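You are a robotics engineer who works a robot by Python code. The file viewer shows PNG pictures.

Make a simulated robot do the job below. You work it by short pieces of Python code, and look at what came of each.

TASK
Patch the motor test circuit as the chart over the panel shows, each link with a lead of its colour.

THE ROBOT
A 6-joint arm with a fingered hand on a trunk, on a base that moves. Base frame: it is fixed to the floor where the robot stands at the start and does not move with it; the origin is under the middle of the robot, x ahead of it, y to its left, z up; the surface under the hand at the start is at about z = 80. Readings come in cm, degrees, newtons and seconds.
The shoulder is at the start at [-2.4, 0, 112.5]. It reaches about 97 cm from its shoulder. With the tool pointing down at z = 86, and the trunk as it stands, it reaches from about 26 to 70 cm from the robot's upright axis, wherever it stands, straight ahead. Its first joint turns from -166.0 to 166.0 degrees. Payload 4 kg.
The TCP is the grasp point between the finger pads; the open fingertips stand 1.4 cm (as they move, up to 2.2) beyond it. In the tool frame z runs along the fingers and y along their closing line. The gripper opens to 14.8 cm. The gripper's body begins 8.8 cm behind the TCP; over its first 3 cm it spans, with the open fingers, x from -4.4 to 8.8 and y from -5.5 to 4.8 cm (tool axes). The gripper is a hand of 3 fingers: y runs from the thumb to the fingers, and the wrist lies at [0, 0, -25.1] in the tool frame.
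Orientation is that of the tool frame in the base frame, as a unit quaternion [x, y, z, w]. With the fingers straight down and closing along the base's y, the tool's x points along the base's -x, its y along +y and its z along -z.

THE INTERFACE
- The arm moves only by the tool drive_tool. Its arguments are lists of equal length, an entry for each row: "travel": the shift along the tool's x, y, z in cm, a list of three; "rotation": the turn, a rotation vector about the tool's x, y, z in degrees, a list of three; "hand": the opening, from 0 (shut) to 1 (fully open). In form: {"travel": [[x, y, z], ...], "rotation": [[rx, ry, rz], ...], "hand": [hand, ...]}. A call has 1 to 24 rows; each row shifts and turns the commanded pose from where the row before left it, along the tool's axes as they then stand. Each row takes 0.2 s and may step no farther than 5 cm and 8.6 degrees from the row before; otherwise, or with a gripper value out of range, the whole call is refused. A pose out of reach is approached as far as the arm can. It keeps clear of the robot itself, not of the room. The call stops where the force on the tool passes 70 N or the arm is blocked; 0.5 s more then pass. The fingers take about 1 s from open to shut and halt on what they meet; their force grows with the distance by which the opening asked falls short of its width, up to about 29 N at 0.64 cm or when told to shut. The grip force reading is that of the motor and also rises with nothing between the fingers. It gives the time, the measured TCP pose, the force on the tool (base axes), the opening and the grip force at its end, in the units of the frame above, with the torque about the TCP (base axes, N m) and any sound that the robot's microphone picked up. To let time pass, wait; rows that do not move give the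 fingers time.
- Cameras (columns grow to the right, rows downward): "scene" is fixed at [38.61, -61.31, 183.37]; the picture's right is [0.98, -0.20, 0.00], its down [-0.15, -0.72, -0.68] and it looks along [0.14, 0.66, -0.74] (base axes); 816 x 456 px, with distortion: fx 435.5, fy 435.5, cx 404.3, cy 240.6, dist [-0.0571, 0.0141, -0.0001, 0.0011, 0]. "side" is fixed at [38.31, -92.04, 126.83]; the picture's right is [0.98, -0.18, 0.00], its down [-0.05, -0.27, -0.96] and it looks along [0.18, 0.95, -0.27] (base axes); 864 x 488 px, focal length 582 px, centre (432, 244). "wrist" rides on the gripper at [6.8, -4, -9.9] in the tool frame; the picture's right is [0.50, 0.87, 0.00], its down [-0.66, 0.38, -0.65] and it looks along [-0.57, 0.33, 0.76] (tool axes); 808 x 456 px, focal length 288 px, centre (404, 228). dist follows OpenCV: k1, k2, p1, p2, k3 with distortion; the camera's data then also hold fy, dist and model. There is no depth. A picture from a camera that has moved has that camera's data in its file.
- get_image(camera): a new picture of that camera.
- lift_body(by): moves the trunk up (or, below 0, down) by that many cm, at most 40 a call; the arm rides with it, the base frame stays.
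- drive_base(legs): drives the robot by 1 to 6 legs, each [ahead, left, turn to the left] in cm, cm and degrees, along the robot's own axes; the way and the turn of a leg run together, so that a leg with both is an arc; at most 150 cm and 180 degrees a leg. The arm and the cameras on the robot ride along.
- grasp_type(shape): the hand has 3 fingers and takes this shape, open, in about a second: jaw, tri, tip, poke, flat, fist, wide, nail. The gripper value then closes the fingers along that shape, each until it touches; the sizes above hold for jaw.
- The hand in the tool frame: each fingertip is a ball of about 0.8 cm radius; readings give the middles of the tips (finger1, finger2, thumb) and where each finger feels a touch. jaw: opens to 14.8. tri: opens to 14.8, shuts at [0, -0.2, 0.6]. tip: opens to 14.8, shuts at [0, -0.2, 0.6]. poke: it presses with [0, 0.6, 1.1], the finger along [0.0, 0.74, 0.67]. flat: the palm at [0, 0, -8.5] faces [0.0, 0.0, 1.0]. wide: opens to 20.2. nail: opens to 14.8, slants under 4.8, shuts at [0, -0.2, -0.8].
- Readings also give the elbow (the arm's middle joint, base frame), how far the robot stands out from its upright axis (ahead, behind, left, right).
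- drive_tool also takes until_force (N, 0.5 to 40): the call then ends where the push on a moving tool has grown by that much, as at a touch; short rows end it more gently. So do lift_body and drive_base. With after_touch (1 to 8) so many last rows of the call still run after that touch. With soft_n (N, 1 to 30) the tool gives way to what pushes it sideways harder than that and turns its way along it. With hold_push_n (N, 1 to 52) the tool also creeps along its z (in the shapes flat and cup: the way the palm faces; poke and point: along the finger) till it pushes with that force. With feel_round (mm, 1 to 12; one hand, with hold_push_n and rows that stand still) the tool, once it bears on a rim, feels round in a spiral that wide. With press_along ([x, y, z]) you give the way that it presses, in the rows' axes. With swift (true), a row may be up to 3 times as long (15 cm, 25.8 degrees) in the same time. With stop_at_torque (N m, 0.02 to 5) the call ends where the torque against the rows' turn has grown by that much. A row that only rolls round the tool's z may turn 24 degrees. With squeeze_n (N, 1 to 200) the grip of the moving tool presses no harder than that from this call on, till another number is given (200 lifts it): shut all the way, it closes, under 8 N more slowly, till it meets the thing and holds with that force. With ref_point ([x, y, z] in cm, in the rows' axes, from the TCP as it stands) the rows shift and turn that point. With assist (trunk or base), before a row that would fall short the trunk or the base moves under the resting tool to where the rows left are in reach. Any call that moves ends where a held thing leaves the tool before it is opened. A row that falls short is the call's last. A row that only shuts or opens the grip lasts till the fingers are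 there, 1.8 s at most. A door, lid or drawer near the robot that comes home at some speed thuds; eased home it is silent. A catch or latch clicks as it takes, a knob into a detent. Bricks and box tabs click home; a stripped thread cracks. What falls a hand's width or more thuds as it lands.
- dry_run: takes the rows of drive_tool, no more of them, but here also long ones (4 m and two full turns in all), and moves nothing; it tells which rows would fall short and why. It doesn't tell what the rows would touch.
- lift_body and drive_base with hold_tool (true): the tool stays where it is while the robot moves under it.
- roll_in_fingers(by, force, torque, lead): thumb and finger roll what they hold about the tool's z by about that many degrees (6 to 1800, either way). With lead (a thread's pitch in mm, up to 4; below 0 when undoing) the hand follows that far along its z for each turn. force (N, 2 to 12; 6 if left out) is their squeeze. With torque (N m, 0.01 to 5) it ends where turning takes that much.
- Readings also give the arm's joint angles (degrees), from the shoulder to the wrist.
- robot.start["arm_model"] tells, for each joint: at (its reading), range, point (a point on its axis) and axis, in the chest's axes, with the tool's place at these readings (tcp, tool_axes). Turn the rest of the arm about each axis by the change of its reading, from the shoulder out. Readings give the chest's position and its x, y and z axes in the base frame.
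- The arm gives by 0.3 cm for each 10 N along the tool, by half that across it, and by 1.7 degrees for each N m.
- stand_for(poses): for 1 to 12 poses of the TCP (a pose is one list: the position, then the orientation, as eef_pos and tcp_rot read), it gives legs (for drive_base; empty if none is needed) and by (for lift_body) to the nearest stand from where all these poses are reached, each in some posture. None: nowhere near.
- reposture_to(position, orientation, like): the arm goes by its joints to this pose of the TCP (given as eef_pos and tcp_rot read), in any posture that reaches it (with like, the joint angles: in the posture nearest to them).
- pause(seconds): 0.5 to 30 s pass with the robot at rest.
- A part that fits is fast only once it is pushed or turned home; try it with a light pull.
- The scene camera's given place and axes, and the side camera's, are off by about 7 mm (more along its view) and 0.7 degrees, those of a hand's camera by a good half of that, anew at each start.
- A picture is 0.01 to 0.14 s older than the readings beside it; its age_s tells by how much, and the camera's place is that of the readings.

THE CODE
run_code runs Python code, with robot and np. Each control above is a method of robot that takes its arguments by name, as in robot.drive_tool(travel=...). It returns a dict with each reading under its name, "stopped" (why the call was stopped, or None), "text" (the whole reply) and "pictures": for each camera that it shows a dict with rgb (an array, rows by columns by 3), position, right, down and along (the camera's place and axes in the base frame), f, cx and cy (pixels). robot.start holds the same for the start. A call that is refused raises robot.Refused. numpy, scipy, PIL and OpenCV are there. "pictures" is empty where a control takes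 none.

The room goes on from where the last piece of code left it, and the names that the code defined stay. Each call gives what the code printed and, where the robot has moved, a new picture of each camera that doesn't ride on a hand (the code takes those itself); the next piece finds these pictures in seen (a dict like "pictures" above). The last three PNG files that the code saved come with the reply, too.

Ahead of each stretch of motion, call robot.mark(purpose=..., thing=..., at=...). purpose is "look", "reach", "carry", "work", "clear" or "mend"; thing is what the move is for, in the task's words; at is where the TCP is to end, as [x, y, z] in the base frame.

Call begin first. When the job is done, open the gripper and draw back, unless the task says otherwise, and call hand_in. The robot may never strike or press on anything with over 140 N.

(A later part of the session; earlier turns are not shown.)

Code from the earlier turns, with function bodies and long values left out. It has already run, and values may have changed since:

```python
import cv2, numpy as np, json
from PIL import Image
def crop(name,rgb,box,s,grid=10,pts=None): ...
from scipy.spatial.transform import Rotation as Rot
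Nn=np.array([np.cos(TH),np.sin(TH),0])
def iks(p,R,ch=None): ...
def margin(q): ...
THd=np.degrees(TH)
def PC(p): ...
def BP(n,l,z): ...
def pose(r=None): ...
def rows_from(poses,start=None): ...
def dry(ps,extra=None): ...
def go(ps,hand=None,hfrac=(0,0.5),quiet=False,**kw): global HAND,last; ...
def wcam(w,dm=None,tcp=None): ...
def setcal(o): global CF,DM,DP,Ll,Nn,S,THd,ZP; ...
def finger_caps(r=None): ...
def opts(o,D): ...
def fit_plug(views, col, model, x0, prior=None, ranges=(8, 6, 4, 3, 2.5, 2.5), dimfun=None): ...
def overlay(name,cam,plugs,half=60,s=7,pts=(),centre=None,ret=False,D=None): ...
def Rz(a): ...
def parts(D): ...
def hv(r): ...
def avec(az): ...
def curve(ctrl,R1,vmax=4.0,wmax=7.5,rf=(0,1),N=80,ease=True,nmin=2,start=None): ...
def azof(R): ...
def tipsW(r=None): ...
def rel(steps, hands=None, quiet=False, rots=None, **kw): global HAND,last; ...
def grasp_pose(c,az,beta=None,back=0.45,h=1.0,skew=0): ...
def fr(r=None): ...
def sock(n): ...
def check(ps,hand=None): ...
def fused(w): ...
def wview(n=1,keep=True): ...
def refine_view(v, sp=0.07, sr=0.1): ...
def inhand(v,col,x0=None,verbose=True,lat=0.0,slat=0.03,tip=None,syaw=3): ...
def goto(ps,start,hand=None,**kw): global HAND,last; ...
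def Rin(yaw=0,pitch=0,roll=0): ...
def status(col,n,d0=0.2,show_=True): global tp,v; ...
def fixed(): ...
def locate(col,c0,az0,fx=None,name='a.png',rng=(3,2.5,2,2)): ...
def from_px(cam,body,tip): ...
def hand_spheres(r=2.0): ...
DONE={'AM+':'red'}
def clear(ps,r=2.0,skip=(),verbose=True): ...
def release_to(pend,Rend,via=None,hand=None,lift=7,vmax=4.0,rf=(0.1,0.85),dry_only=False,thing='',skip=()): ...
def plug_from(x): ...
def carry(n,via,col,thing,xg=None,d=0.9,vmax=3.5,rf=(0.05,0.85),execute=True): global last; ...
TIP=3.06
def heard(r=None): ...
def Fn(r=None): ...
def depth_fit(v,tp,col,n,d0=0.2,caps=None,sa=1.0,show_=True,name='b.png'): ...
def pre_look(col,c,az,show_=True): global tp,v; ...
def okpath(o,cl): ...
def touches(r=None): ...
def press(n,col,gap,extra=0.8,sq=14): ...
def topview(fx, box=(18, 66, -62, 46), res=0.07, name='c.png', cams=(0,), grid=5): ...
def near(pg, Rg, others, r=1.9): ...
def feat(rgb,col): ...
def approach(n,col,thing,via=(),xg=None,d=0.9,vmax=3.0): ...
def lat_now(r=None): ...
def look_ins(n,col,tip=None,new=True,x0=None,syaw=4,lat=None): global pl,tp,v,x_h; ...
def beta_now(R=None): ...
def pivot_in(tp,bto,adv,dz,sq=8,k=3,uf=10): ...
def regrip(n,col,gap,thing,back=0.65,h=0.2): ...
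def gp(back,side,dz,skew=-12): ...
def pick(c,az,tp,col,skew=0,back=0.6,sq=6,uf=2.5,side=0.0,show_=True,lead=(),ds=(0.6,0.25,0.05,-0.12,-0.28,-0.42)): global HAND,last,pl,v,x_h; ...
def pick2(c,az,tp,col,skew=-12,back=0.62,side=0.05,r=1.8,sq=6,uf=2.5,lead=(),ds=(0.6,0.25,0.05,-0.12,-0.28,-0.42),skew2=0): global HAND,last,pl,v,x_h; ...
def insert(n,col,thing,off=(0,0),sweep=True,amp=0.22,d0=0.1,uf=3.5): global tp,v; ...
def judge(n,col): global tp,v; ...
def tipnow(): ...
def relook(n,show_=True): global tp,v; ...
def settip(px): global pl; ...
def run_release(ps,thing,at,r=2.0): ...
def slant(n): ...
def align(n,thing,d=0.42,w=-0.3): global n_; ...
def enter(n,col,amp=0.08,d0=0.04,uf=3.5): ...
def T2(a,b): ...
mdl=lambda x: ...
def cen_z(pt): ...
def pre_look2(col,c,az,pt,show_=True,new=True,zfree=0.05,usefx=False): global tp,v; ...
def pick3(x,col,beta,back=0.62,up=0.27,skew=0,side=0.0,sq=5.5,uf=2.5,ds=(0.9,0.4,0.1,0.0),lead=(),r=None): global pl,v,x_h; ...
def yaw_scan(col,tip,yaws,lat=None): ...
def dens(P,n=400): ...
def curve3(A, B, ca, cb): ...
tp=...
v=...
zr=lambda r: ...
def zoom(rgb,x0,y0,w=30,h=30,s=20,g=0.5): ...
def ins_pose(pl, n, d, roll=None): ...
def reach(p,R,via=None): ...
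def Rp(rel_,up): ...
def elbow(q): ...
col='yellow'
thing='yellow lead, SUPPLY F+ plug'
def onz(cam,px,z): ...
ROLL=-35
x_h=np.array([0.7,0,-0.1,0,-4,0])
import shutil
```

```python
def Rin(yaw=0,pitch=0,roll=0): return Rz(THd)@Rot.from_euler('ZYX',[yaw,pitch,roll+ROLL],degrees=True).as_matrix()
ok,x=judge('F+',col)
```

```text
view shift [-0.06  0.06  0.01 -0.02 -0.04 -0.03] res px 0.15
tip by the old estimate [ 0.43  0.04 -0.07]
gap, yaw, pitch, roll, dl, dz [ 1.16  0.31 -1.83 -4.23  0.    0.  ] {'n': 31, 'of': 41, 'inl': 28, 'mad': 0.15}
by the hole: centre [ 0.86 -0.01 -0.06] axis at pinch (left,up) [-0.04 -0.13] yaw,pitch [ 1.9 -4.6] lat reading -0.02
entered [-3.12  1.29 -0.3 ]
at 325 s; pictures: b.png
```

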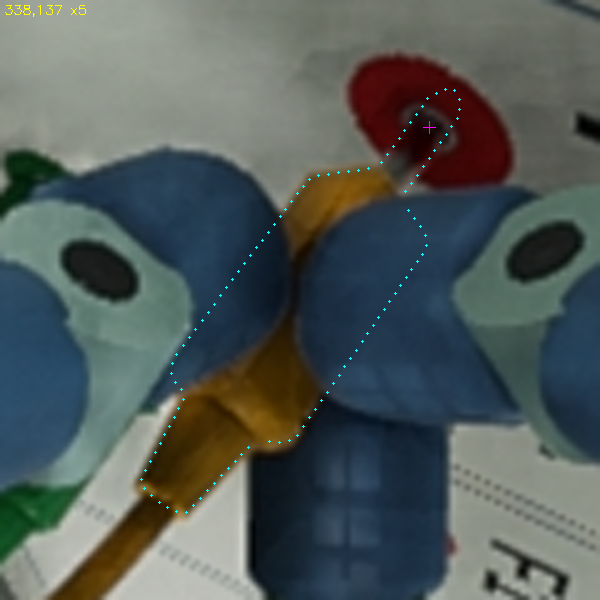

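```python
press('F+',col,1.22); print(DONE)
```

```text
stopped: None | t=326.5 eef_pos=[49.16, 38.77, 93.5] contact_force=[-14.9, -6.0, 2.5] torque=[-0.02, 0.01, -0.05] finger_gap=0.97 grip_force=14.2 fingertips=[[0.23, 0.2, 0.1], [-1.03, 0.81, 0.66], [0.03, -1.2, 0.43]] joint angles=[-62.7, 47.2, 0.0, 100.5, 68.7, -54.1, -13.9]
    ['touch: [[-0.12, 0.23, 0.92], [-0.79, 0.3, 0.43], [-0.17, -0.68, 0.53]]', "joints allow a turn about the tool's z of: [180.0, -150.0]", 'heard: snap']
push [-15.68   3.51   2.5 ] snap True
pull [3.48 3.63 1.7 ] [] None
view shift [-0.08  0.06 -0.11  0.    0.01  0.01] res px 0.06
TCP-socket [-2.41  0.77  0.9 ] F(n,l,z) [3.93 3.24 1.9 ] r [0.34 1.22 1.2 ]
gap, yaw, pitch, roll, dl, dz [ 0.19 -0.18 -0.63  7.99 -0.   -0.  ] {'n': 21, 'of': 36, 'inl': 21, 'mad': 0.04}
HOLDS
{'AM+': 'red', 'ST_OUT': 'red', 'ST_IN': 'red', 'A+': 'red', 'SP-': 'black', 'T-': 'black', 'R_OUT': 'yellow', 'MPE': 'green', 'SPE': 'green', 'F1': 'yellow', 'AM-': 'red', 'F+': 'yellow'}
at 327 s; pictures: scene, side, b.png
```

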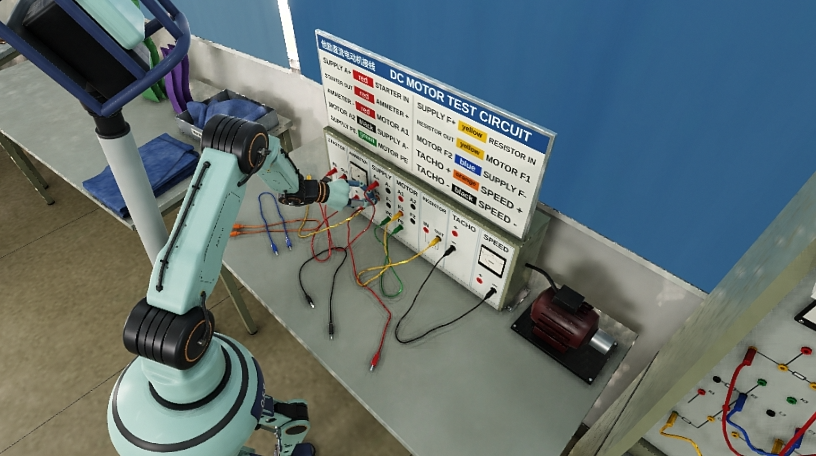

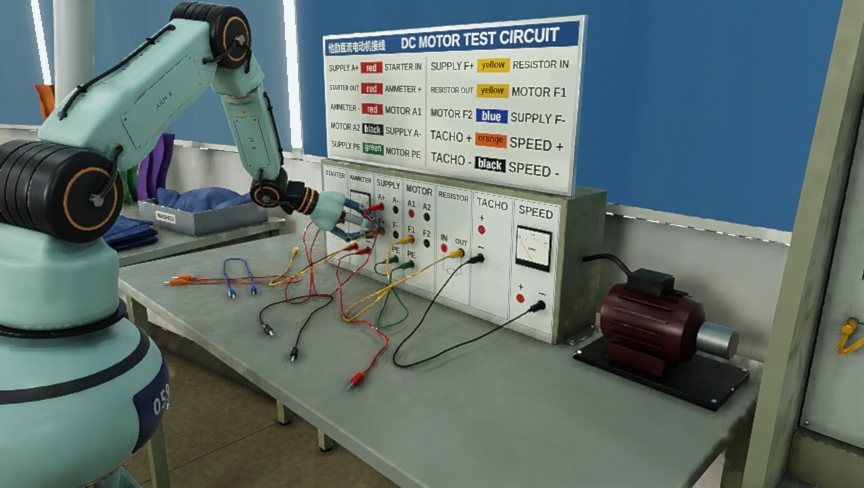

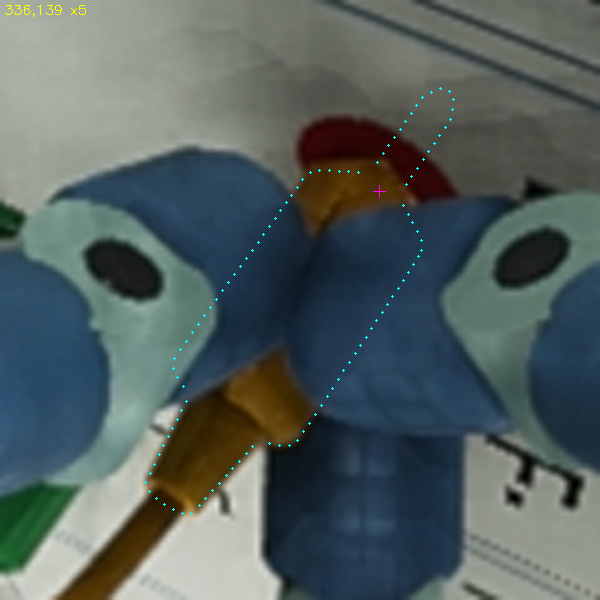

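```python
fx=fixed(); ROLL=0
topview(fx,box=(22,66,-5,50),res=0.05,cams=(0,))
crop('b.png',fx[1]['rgb'],(215,225,365,315),8)
w=wview(1,keep=False); Image.fromarray(w['rgb']).save('a.png')
```

```text
at 327 s; pictures: c.png, b.png, a.png
```

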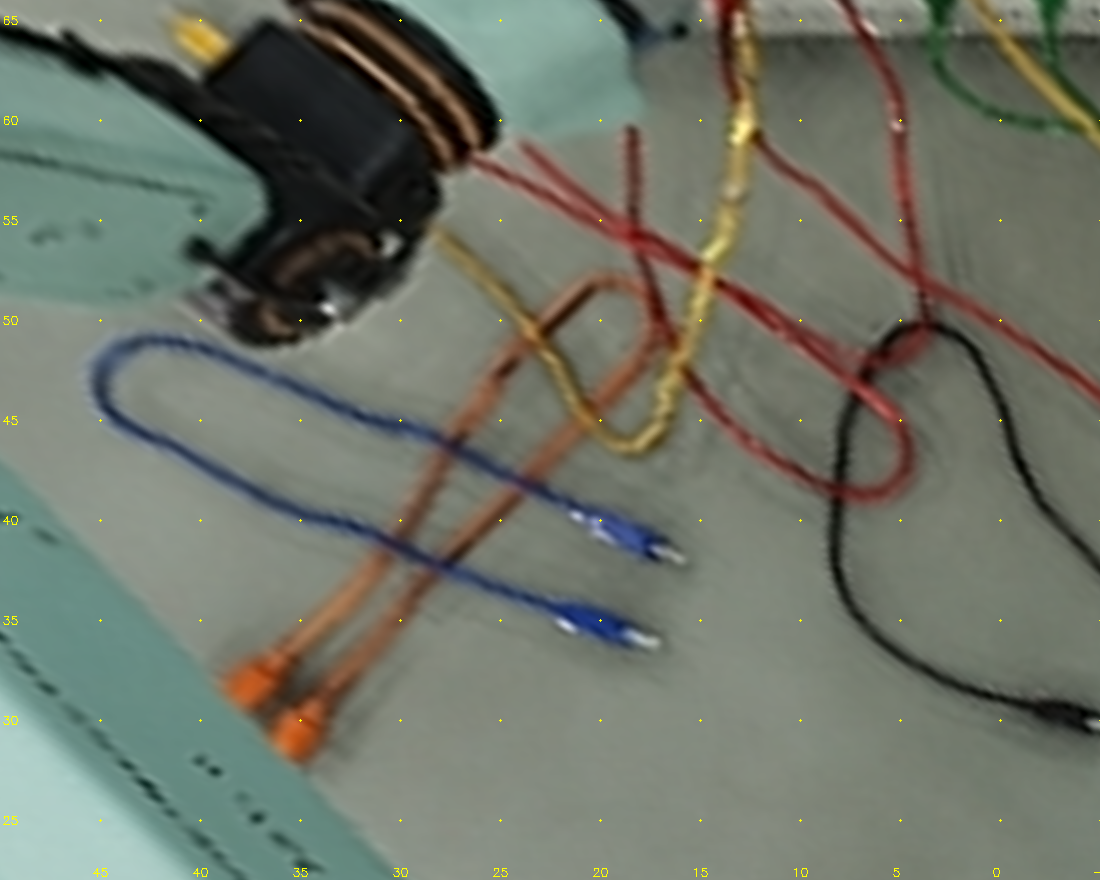

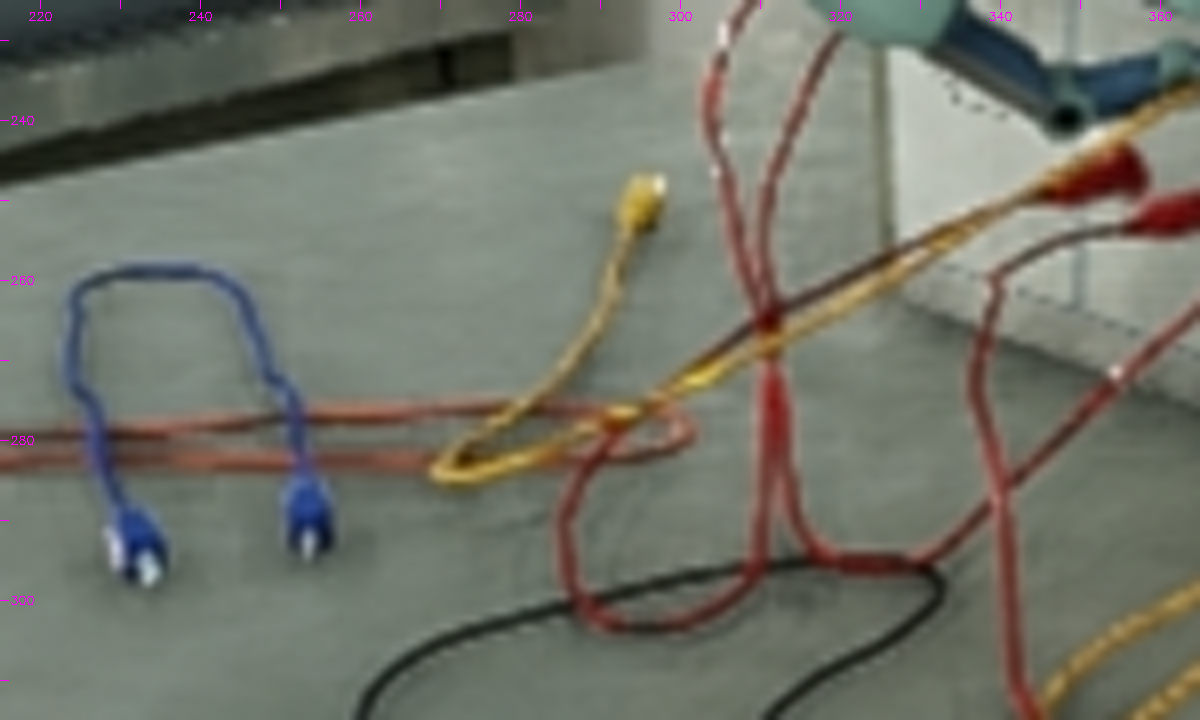

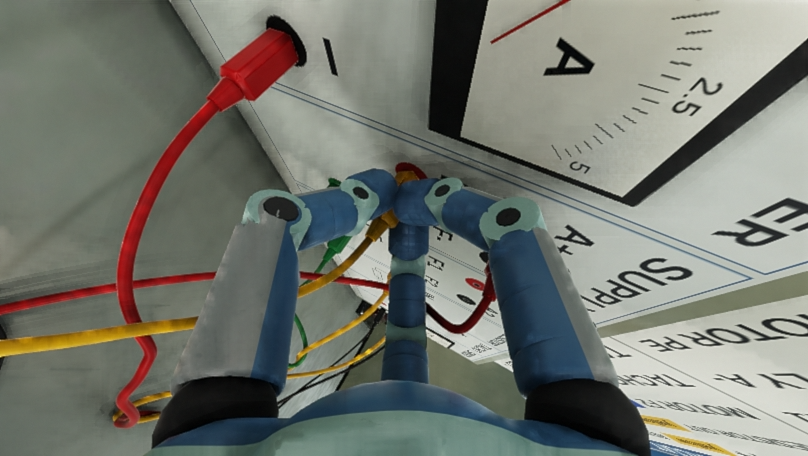

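```python
c,az=locate('yellow',BP(64,39.7,80.6),THd+45,fx,'a.png'); col='yellow'; thing='yellow lead, RESISTOR IN plug'
pg,Rg=grasp_pose(c,az,back=0.65); pre=pg+[0,0,1.5]-0.3*avec(az); print([(q.round(),margin(q).round()) for q in iks(pg,Rg)],PC(pg-25.1*Rg[:,2])); clear([(pg,Rg)])
ps,o,cl=release_to(pre,Rg,via=[BP(50,14,102),BP(53,30,104),BP(60,37.5,94)],lift=6,rf=(0.15,0.9))
print(np.array([PC(p) for p,R in ps]).round(1)); print(o[:,:6].round()); print(dry(ps))
```

```text
plug at [30.23 69.51 80.6 ] panel [64.31 40.12 80.6 ] az 79.5 rel 45.0 {'n': 6, 'of': 13, 'inl': 6, 'mad': 0.1}
[(array([-68.,  72.,  63., -23., -15.,  70.]), np.float64(46.0)), (array([ -68.,   72.,   63.,  156.,   15., -109.]), np.float64(8.0))] [48.88 24.7  95.66]
clearance {'panel': 3.6, 'table': -0.0, 'plugs': 4.3} {'panel': (0, np.int64(17)), 'table': (0, np.int64(10)), 'plugs': (0, ('ST_IN', 32))}
rows 16 end [-68.  70.  65. -23. -15.  70.] max err 0.01 min margin 34.0 min|j6| 15.0 max step 23.0
clearance {'panel': 3.5, 'table': 1.5, 'plugs': 2.6} {'panel': (10, np.int64(16)), 'table': (12, np.int64(10)), 'plugs': (0, ('A+', 10))}
[[62.2  3.9 93.6]
 [61.5  4.2 93.9]
 [59.9  5.1 94.9]
 [57.4  7.4 96.6]
 [55.6 10.3 98.1]
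 [54.5 13.8 99.2]
 [54.  17.5 99.8]
 [54.1 21.2 99.8]
 [54.7 24.9 99.3]
 [55.7 28.4 98.1]
 [57.  31.5 96.4]
 [58.5 34.2 94.2]
 [60.1 36.3 91.5]
 [61.6 37.9 88.4]
 [63.  39.  85.1]
 [63.6 39.4 83.5]]
[[-63.  47. 101.  68. -55. -13.]
 [-64.  46. 102.  68. -55. -13.]
 [-65.  44. 105.  70. -56. -12.]
 [-69.  42. 107.  74. -58. -13.]
 [-71.  37. 111.  71. -53. -11.]
 [-73.  35. 113.  69. -48. -10.]
 [-75.  34. 112.  67. -43.  -9.]
 [-75.  34. 110.  64. -38.  -7.]
 [-76.  36. 106.  60. -32.  -4.]
 [-75.  40. 102.  53. -27.   2.]
 [-74.  44.  96.  42. -23.  11.]
 [-72.  49.  90.  26. -19.  25.]
 [-71.  54.  84.   4. -17.  45.]
 [-69.  61.  76. -19. -16.  66.]
 [-68.  67.  69. -22. -15.  69.]
 [-68.  70.  65. -23. -15.  70.]]
every row is in reach
at 327 s; pictures: scene, side, a.png
```

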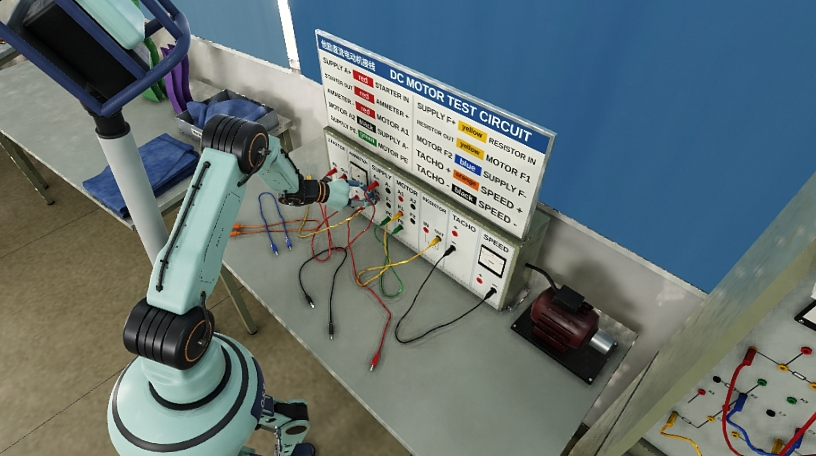

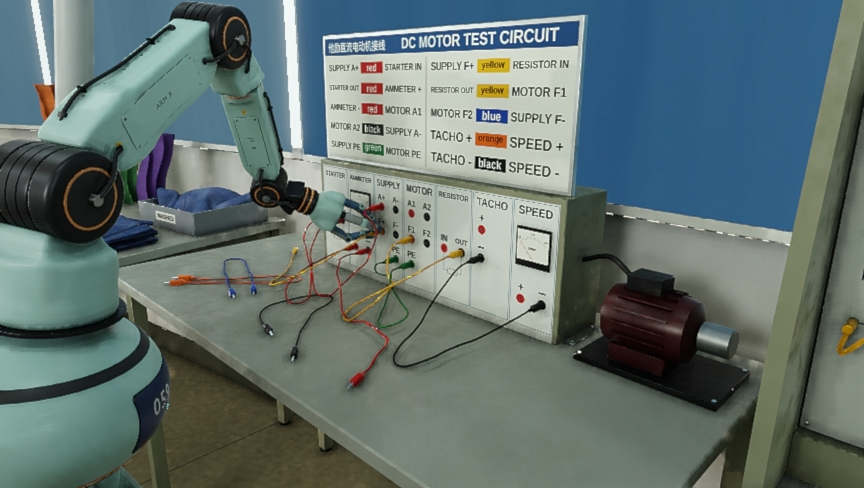

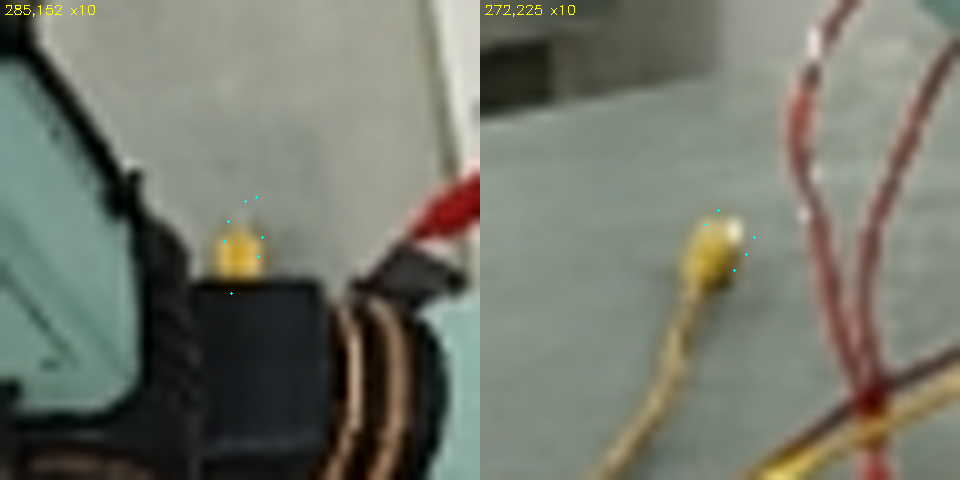

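```python
c,az=BP(63.5,39.7,ZP),THd+47
pg,Rg=grasp_pose(c,az,back=0.65); pre=pg+[0,0,1.8]-0.3*avec(az)
ps,o,cl=release_to(pre,Rg,via=[BP(50,14,103),BP(53,30,105),BP(60,37.5,94)],lift=6,rf=(0.12,0.92),vmax=3.5); t_=dry(ps); print(t_)
if okpath(o,cl) and 'short' not in t_:
    run_release(ps,thing,pg,r=2.0); c,az=pre_look(col,c,az); Image.fromarray(v['rgb']).save('a.png')
```

```text
rows 18 end [-68.  68.  68. -29. -17.  74.] max err 0.01 min margin 34.0 min|j6| 16.0 max step 21.0
clearance {'panel': 3.4, 'table': 1.8, 'plugs': 2.0} {'panel': (13, np.int64(16)), 'table': (14, np.int64(10)), 'plugs': (0, ('A+', 10))}
every row is in reach
stopped: None | t=332.7 eef_pos=[29.41, 67.5, 83.64] contact_force=[-0.2, 0.0, -0.1] torque=[0.01, -0.05, 0.01] finger_gap=2.52 grip_force=0.0 fingertips=[[1.77, 0.99, 0.61], [-1.79, 1.04, 0.65], [-0.05, -2.06, 0.66]] joint angles=[-67.6, 68.0, 0.0, 68.8, -28.6, -16.6, 74.1]
    ["joints allow a turn about the tool's z of: [100.0, -250.0]"]
wrist fit [29.85 68.11 84.02] {'n': 62, 'of': 68, 'inl': 44, 'mad': 0.41} moved by [ 0.06 -0.6 ] 2.5
at 333 s; pictures: scene, side, b.png, a.png
```

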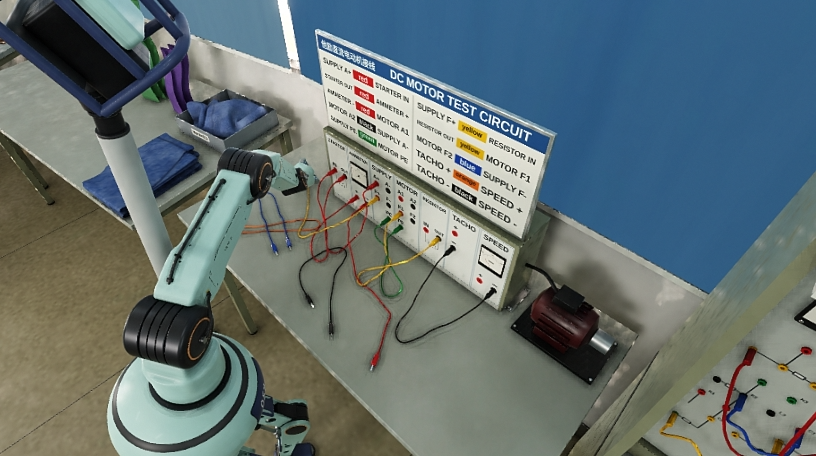

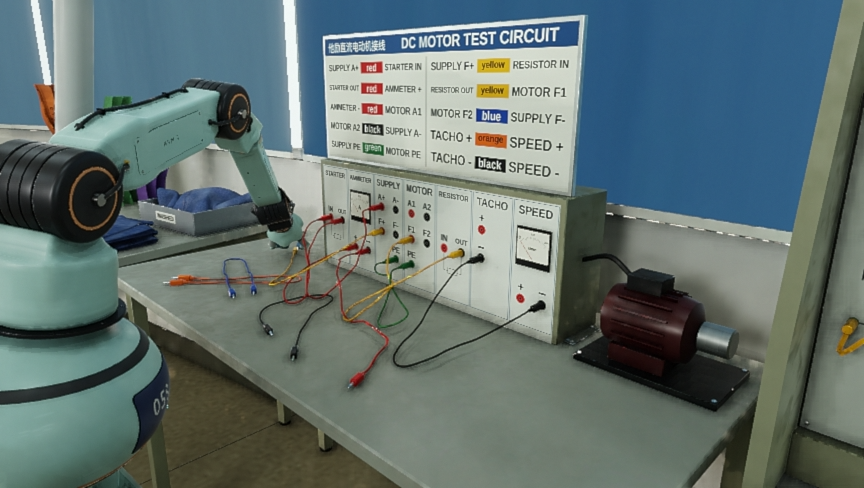

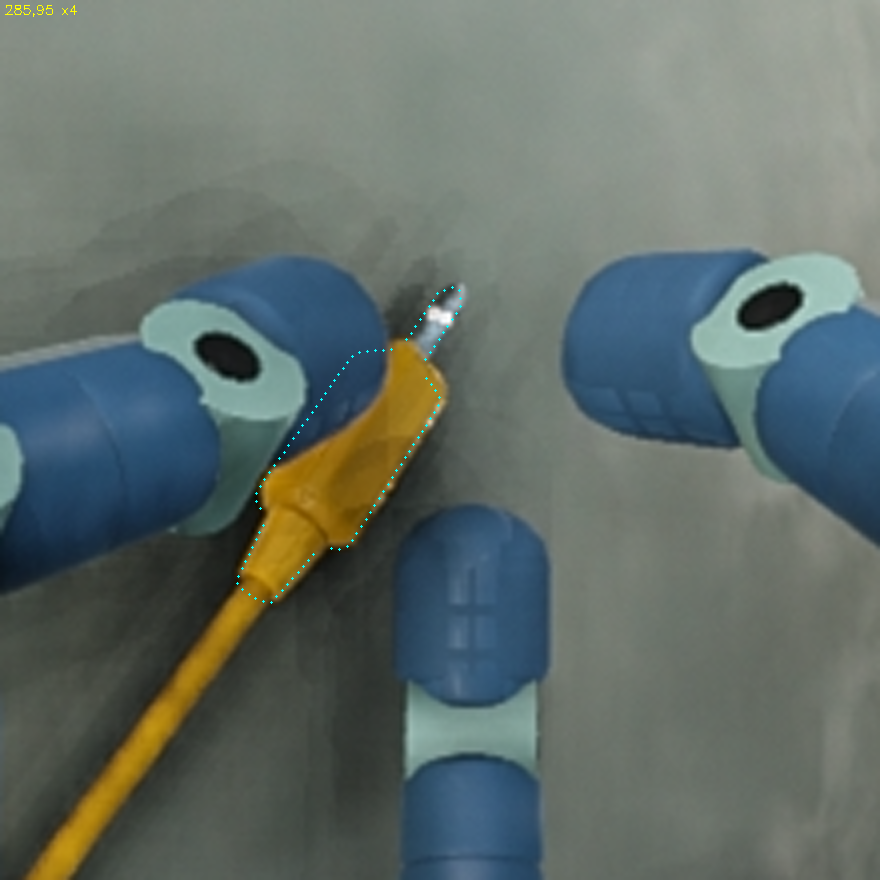

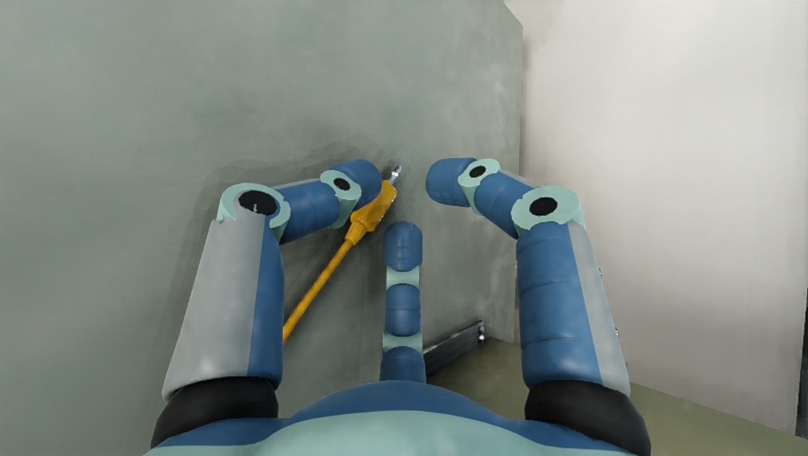

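```python
def ends(t_,e_,z=None):
    cam=wcam(v,tcp=tp); z=ZP if z is None else z
    A_,B_=onz(cam,t_,z),onz(cam,e_,z); d=A_-B_; L_=np.linalg.norm(d); cc=(A_+B_)/2-d/L_*(TIP+0.03-2.43)/2; a_=np.degrees(np.arctan2(d[1],d[0]))
    print('len',round(L_,2),'az',round(a_,1),'centre',cc); return cc,a_
def rollfit(c0,a0,rolls=(-35,-15,0,15,35),show_=True):
    cam=wcam(v,tcp=tp); caps=finger_caps(); best=None
    def m_(x):
        s,k=abs(np.sin(np.radians(x[3]))),abs(np.cos(np.radians(x[3]))); h=0.56*(s+k)-0.2*min(s,k)
        return np.r_[x[:2],ZP-0.56+h+x[4]],Rot.from_euler('ZYX',[x[2],x[5],x[3]],degrees=True).as_matrix()
    for r0 in rolls:
        x,info=fit_plug([(cam,caps)],col,m_,np.r_[c0[:2],a0,r0,0,0],ranges=(7,5,4,3,2.5),prior=lambda x:np.repeat([x[4]/0.1,x[5]/2],6)*0.3)
        print(r0,x,info); sc=info['inl']-50*info['mad']
        if best is None or sc>best[0]: best=(sc,x,m_(x))
    if show_: overlay('b.png',cam,[best[2]],half=70,s=6,centre=(380,205))
    return best[1]
c2,a2=ends((401,166.5),(349.5,242.5)); xr=rollfit(c2,a2)
Image.fromarray(zoom(v['rgb'],330,155,100,100,8,0.9)).save('a.png')
```

```text
len 5.65 az 83.7 centre [29.91 68.21 80.6 ]
-35 [ 29.77  68.06  82.73 -53.55   0.07  -0.22] {'n': 64, 'of': 69, 'inl': 47, 'mad': 0.31}
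-15 [29.1  67.66 84.71  7.83  0.94  0.45] {'n': 67, 'of': 73, 'inl': 61, 'mad': 0.27}
0 [29.17 67.72 84.52 11.39  0.83  0.55] {'n': 65, 'of': 71, 'inl': 60, 'mad': 0.24}
15 [29.16 67.71 84.59 11.82  0.85  0.44] {'n': 64, 'of': 70, 'inl': 59, 'mad': 0.26}
35 [29.46 67.95 84.94 17.25  0.45 -0.36] {'n': 67, 'of': 71, 'inl': 55, 'mad': 0.29}
at 333 s; pictures: b.png, a.png
```

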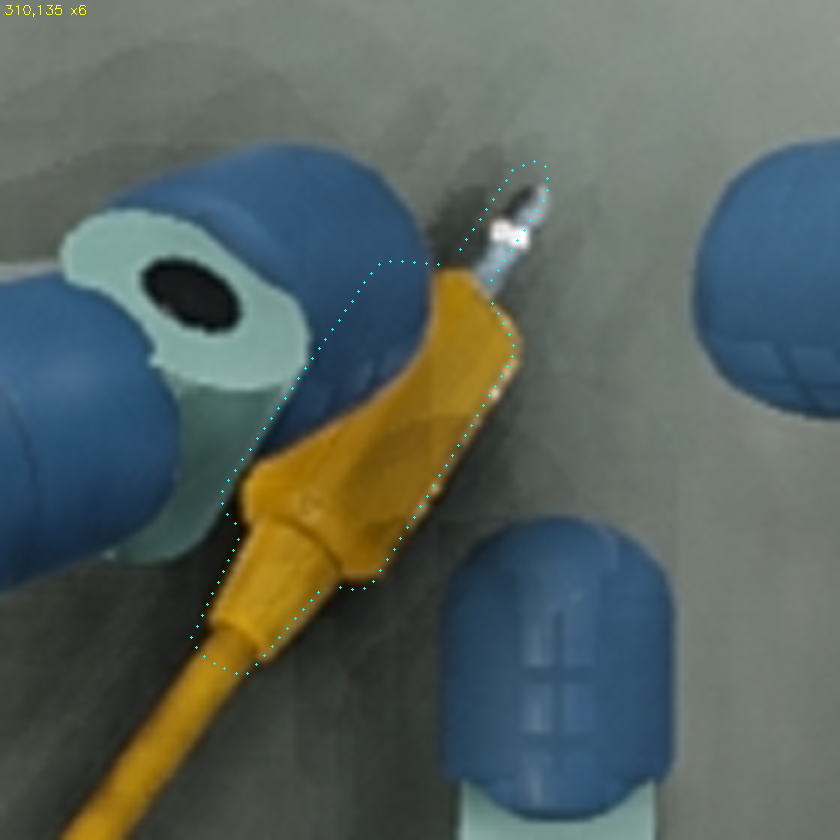

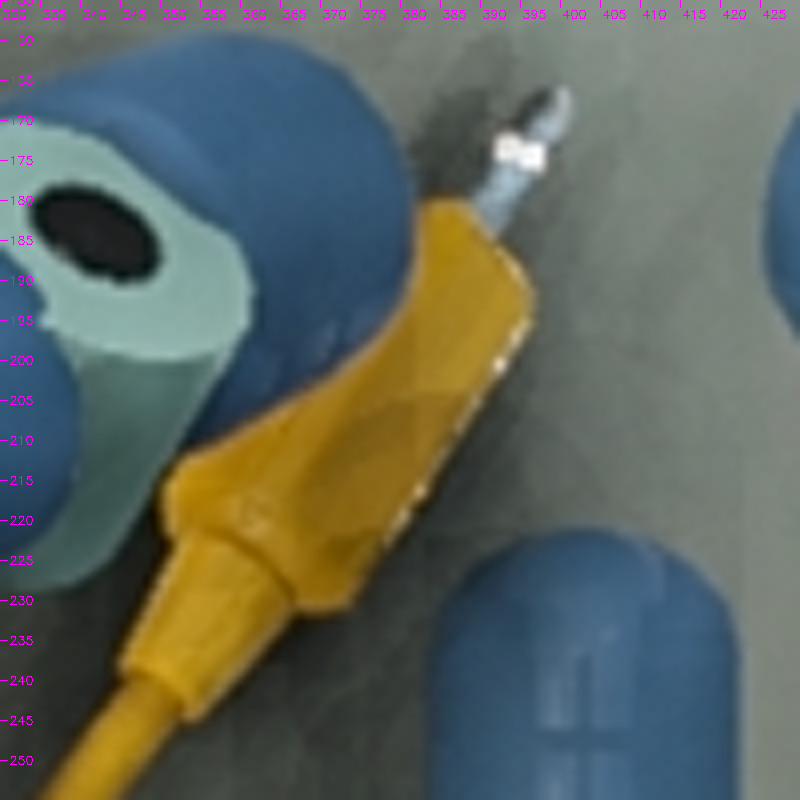

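```python
c,az=np.array([29.83,68.15,ZP]),83.7
print(pick(c,az,tp,col,skew=0,back=0.62,side=0.0,sq=5.5))
```

```text
stopped: None | t=335.3 eef_pos=[29.83, 67.34, 82.2] contact_force=[-0.2, -0.4, -0.4] torque=[0.0, 0.01, 0.01] finger_gap=1.38 grip_force=5.4 fingertips=[[0.69, 0.4, 0.18], [-1.08, 0.91, 0.48], [0.04, -1.33, 0.49]] joint angles=[-66.3, 70.3, 0.0, 66.7, -37.1, -18.1, 80.3]
    ['mean force: [-0.07, 0.05, -0.29]', 'touch: [-, [-0.91, 0.3, 0.49], [-0.34, -0.71, 0.56]]', "joints allow a turn about the tool's z of: [90.0, -250.0]", 'a touch in row 7; it went on from row 8']
TCP over plan 0.22 tips z [82.77 81.53 81.41] r [0.8  1.41 1.33] [None, [-0.91, 0.3, 0.49], [-0.34, -0.71, 0.56]]
in hand [ 0.74  0.01 -0.08  8.5  -3.52 -7.96] {'n': 29, 'of': 38, 'inl': 26, 'mad': 0.27}
False
at 335 s; pictures: scene, side, a.png
```

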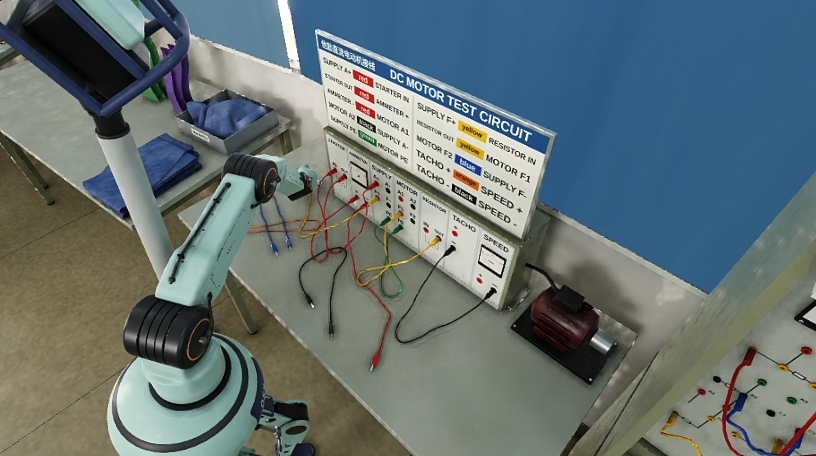

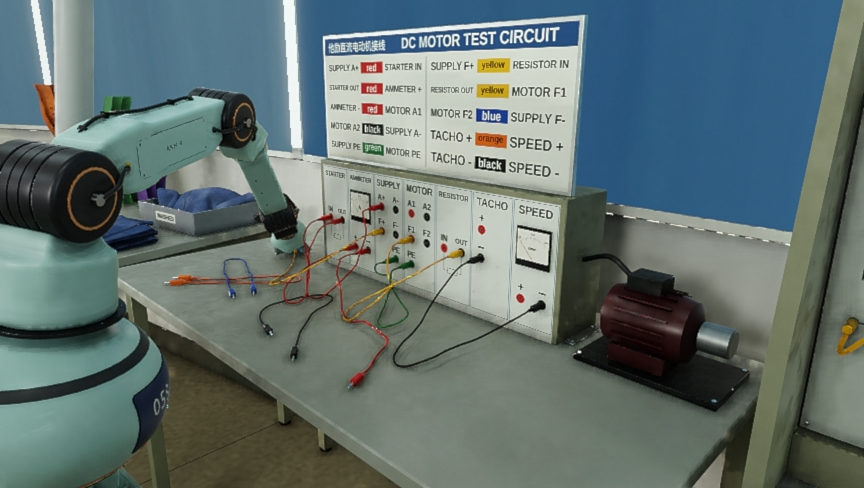

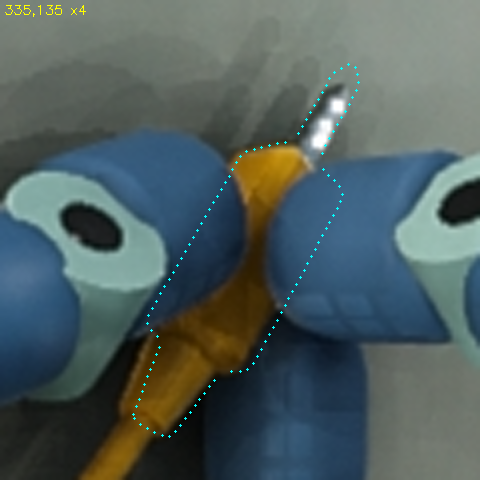

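```python
ROLL=0
p,R=pose(); pi_,Ri=ins_pose(plug_from([0.68,0,-0.15,1,-6,0]),'R_IN',1.0)
ps=[(p+[0,0,0.8],R)]
ps+=curve([p+[0,0,12],BP(52,34,106),BP(46,12,104),BP(46,-12,103),pi_-7*Nn+[0,0,1],pi_],Ri,vmax=3.2,rf=(0.08,0.6),start=ps[0])
print(np.array([PC(q) for q,_ in ps]).round(1)); o=check(ps); cl=clear(ps[1:],r=1.4); t_=dry(ps); print(t_)
if o[:,6].max()<0.1 and cl['plugs']>0.5 and cl['panel']>1.5 and 'short' not in t_:
    robot.mark(purpose='carry',thing=thing,at=pi_.tolist()); go(ps); print(fr())
    x_h=np.array([0.7,0,-0.1,0,-4,0]); look_ins('R_IN',col); Image.fromarray(v['rgb']).save('a.png')
```

```text
[[ 62.8  38.6  83. ]
 [ 62.7  38.5  84.7]
 [ 62.   38.1  87.7]
 [ 61.   37.3  90.5]
 [ 59.8  36.   93.1]
 [ 58.4  34.3  95.2]
 [ 57.   32.1  97. ]
 [ 55.6  29.7  98.5]
 [ 54.4  27.1  99.6]
 [ 53.3  24.3 100.5]
 [ 52.4  21.5 101.1]
 [ 51.5  18.5 101.6]
 [ 50.8  15.5 101.9]
 [ 50.3  12.4 102. ]
 [ 49.8   9.3 101.9]
 [ 49.6   6.2 101.8]
 [ 49.4   3.1 101.5]
 [ 49.5   0.1 101.1]
 [ 49.7  -3.  100.5]
 [ 50.2  -6.   99.8]
 [ 50.9  -8.9  98.9]
 [ 52.  -11.6  97.8]
 [ 53.6 -14.   96.6]
 [ 55.8 -15.7  95.3]
 [ 58.5 -16.6  94.1]
 [ 59.9 -16.7  93.8]]
rows 26 end [-28.  31. 118.  -4. -27.  57.] max err 0.01 min margin 11.0 min|j6| 16.0 max step 18.0
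clearance {'panel': 2.5, 'table': 2.9, 'plugs': 1.9} {'panel': (24, np.int64(0)), 'table': (0, np.int64(10)), 'plugs': (24, ('R_OUT', 12))}
Traceback (most recent call last):
  File "code187", line 5, in <module>
    print(np.array([PC(q) for q,_ in ps]).round(1)); o=check(ps); cl=clear(ps[1:],r=1.4); t_=dry(ps); print(t_)
                                                                                             ~~~^^^^
  File "code11", line 6, in dry
    r=robot.dry_run(travel=tr,rotation=ro,hand=[0.3]*len(tr)); return r['text'].split('\n')[0]
Refused: travel must be a list of 1 to 24 entries
at 335 s; pictures: none, as the robot has not moved
```

```python
def dry(ps):
    k=int(np.ceil(len(ps)/24)); qs=ps[::-1][::k][::-1]
    tr,ro=rows_from(qs); r=robot.dry_run(travel=tr,rotation=ro,hand=[0.3]*len(tr)); return r['text'].split('\n')[0]
ps=[(p+[0,0,0.8],R)]
ps+=curve([p+[0,0,12],BP(53,34,106),BP(48,12,104),BP(47,-12,103),pi_-7*Nn+[0,0,1],pi_],Ri,vmax=3.55,rf=(0.08,0.6),start=ps[0])
o=check(ps); cl=clear(ps[1:],r=1.4); t_=dry(ps); print(t_)
if o[:,6].max()<0.1 and cl['plugs']>0.5 and cl['panel']>1.5 and 'short' not in t_:
    robot.mark(purpose='carry',thing=thing,at=pi_.tolist()); go(ps); print(fr())
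    x_h=np.array([0.7,0,-0.1,0,-4,0]); look_ins('R_IN',col); Image.fromarray(v['rgb']).save('a.png')
```

```text
rows 23 end [-28.  31. 118.  -4. -27.  57.] max err 0.02 min margin 12.0 min|j6| 15.0 max step 20.0
clearance {'panel': 2.5, 'table': 3.2, 'plugs': 1.9} {'panel': (21, np.int64(0)), 'table': (0, np.int64(10)), 'plugs': (21, ('R_OUT', 12))}
every row is in reach
stopped: None | t=340.4 eef_pos=[58.77, 20.11, 93.61] contact_force=[0.3, -0.2, -0.3] torque=[-0.05, 0.01, 0.02] finger_gap=1.29 grip_force=5.8 fingertips=[[0.58, 0.4, 0.18], [-1.31, 0.65, 0.59], [0.04, -1.33, 0.49]] joint angles=[-28.2, 31.5, 0.0, 118.5, -4.2, -27.5, 57.4]
    ['touch: [-, [-1.05, 0.22, 0.49], [-0.31, -0.82, 0.52]]', "joints allow a turn about the tool's z of: [110.0, -230.0]"]
(array([0.7 , 1.46, 1.33]), array([0.18, 0.59, 0.49]))
['F2', 'R_IN', 'T+']
view shift [ 0.01  0.03  0.04  0.   -0.    0.  ] res px 0.06
lat -0.03 in hand [ 0.81 -0.04 -0.29 -0.67 -6.31  1.06] axis height at pinch -0.38 {'n': 25, 'of': 27, 'inl': 25, 'mad': 0.09}
tip - socket (n,l,z) [-0.91 -0.17 -0.29] axis [ 1.   -0.03  0.  ] tip px [427.62 159.21]
at 340 s; pictures: scene, side, b.png, a.png
```

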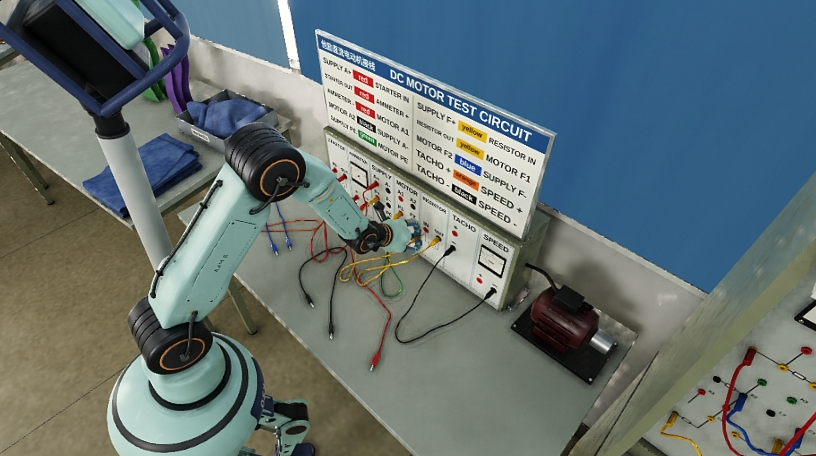

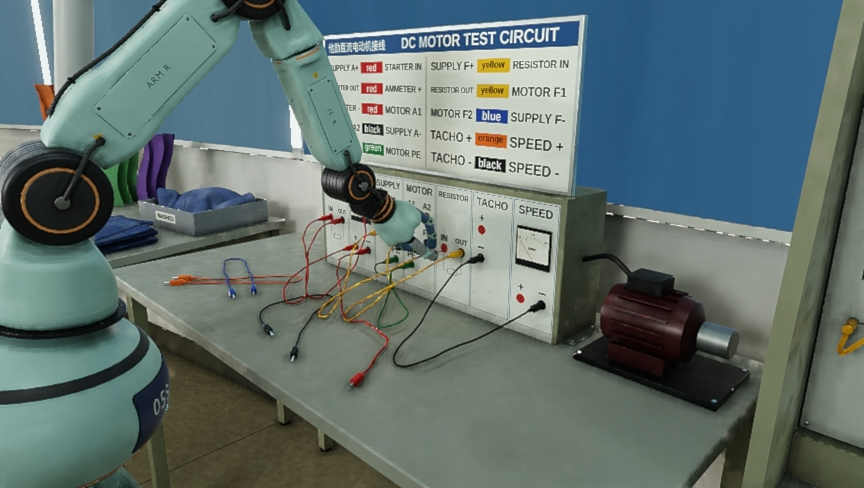

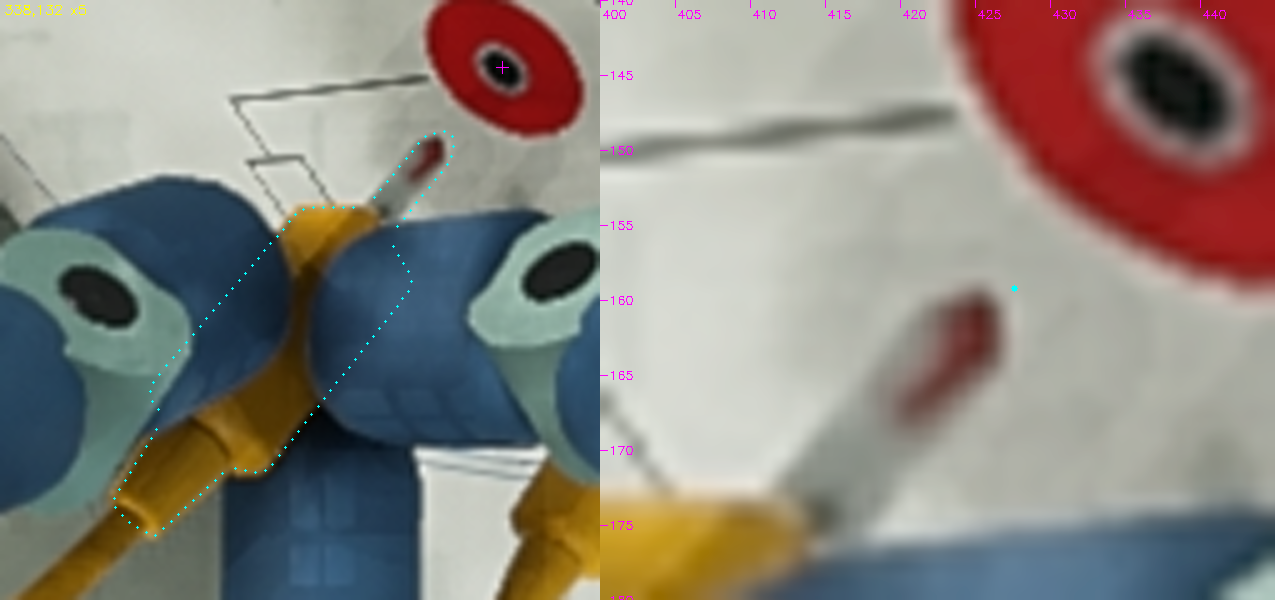

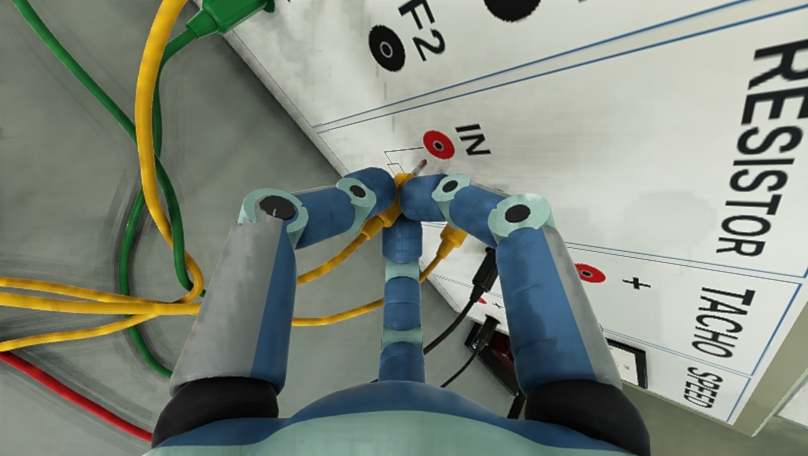

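```python
look_ins('R_IN',col,tip=(426.4,159.6),new=False,x0=x_h)
shutil.copy('b.png','a.png')
align('R_IN',thing)
```

```text
lat -0.03 in hand [ 0.81 -0.04 -0.32 -0.96 -5.07  1.3 ] axis height at pinch -0.39 {'n': 25, 'of': 27, 'inl': 24, 'mad': 0.1}
tip - socket (n,l,z) [-0.92 -0.19 -0.39] axis [ 1.   -0.04 -0.02] tip px [426.45 159.58]
stopped: None | t=341.3 eef_pos=[58.98, 20.53, 94.32] contact_force=[-0.6, 0.2, -0.1] torque=[0.02, 0.04, -0.03] finger_gap=1.28 grip_force=5.7 fingertips=[[0.58, 0.4, 0.18], [-1.31, 0.65, 0.59], [0.04, -1.33, 0.49]] joint angles=[-27.5, 31.3, 0.0, 118.2, -9.2, -28.1, 60.1]
    ['touch: [-, [-0.86, 0.25, 0.63], [-0.34, -0.82, 0.63]]', "joints allow a turn about the tool's z of: [110.0, -230.0]"]
view shift [-0.05  0.03 -0.04 -0.03 -0.    0.01] res px 0.06
tip by the old estimate [-0.48  0.26  0.32] px [426.45 159.58] hole px [428.38 158.58] target seen True
at 341 s; pictures: scene, side, a.png, b.png
```

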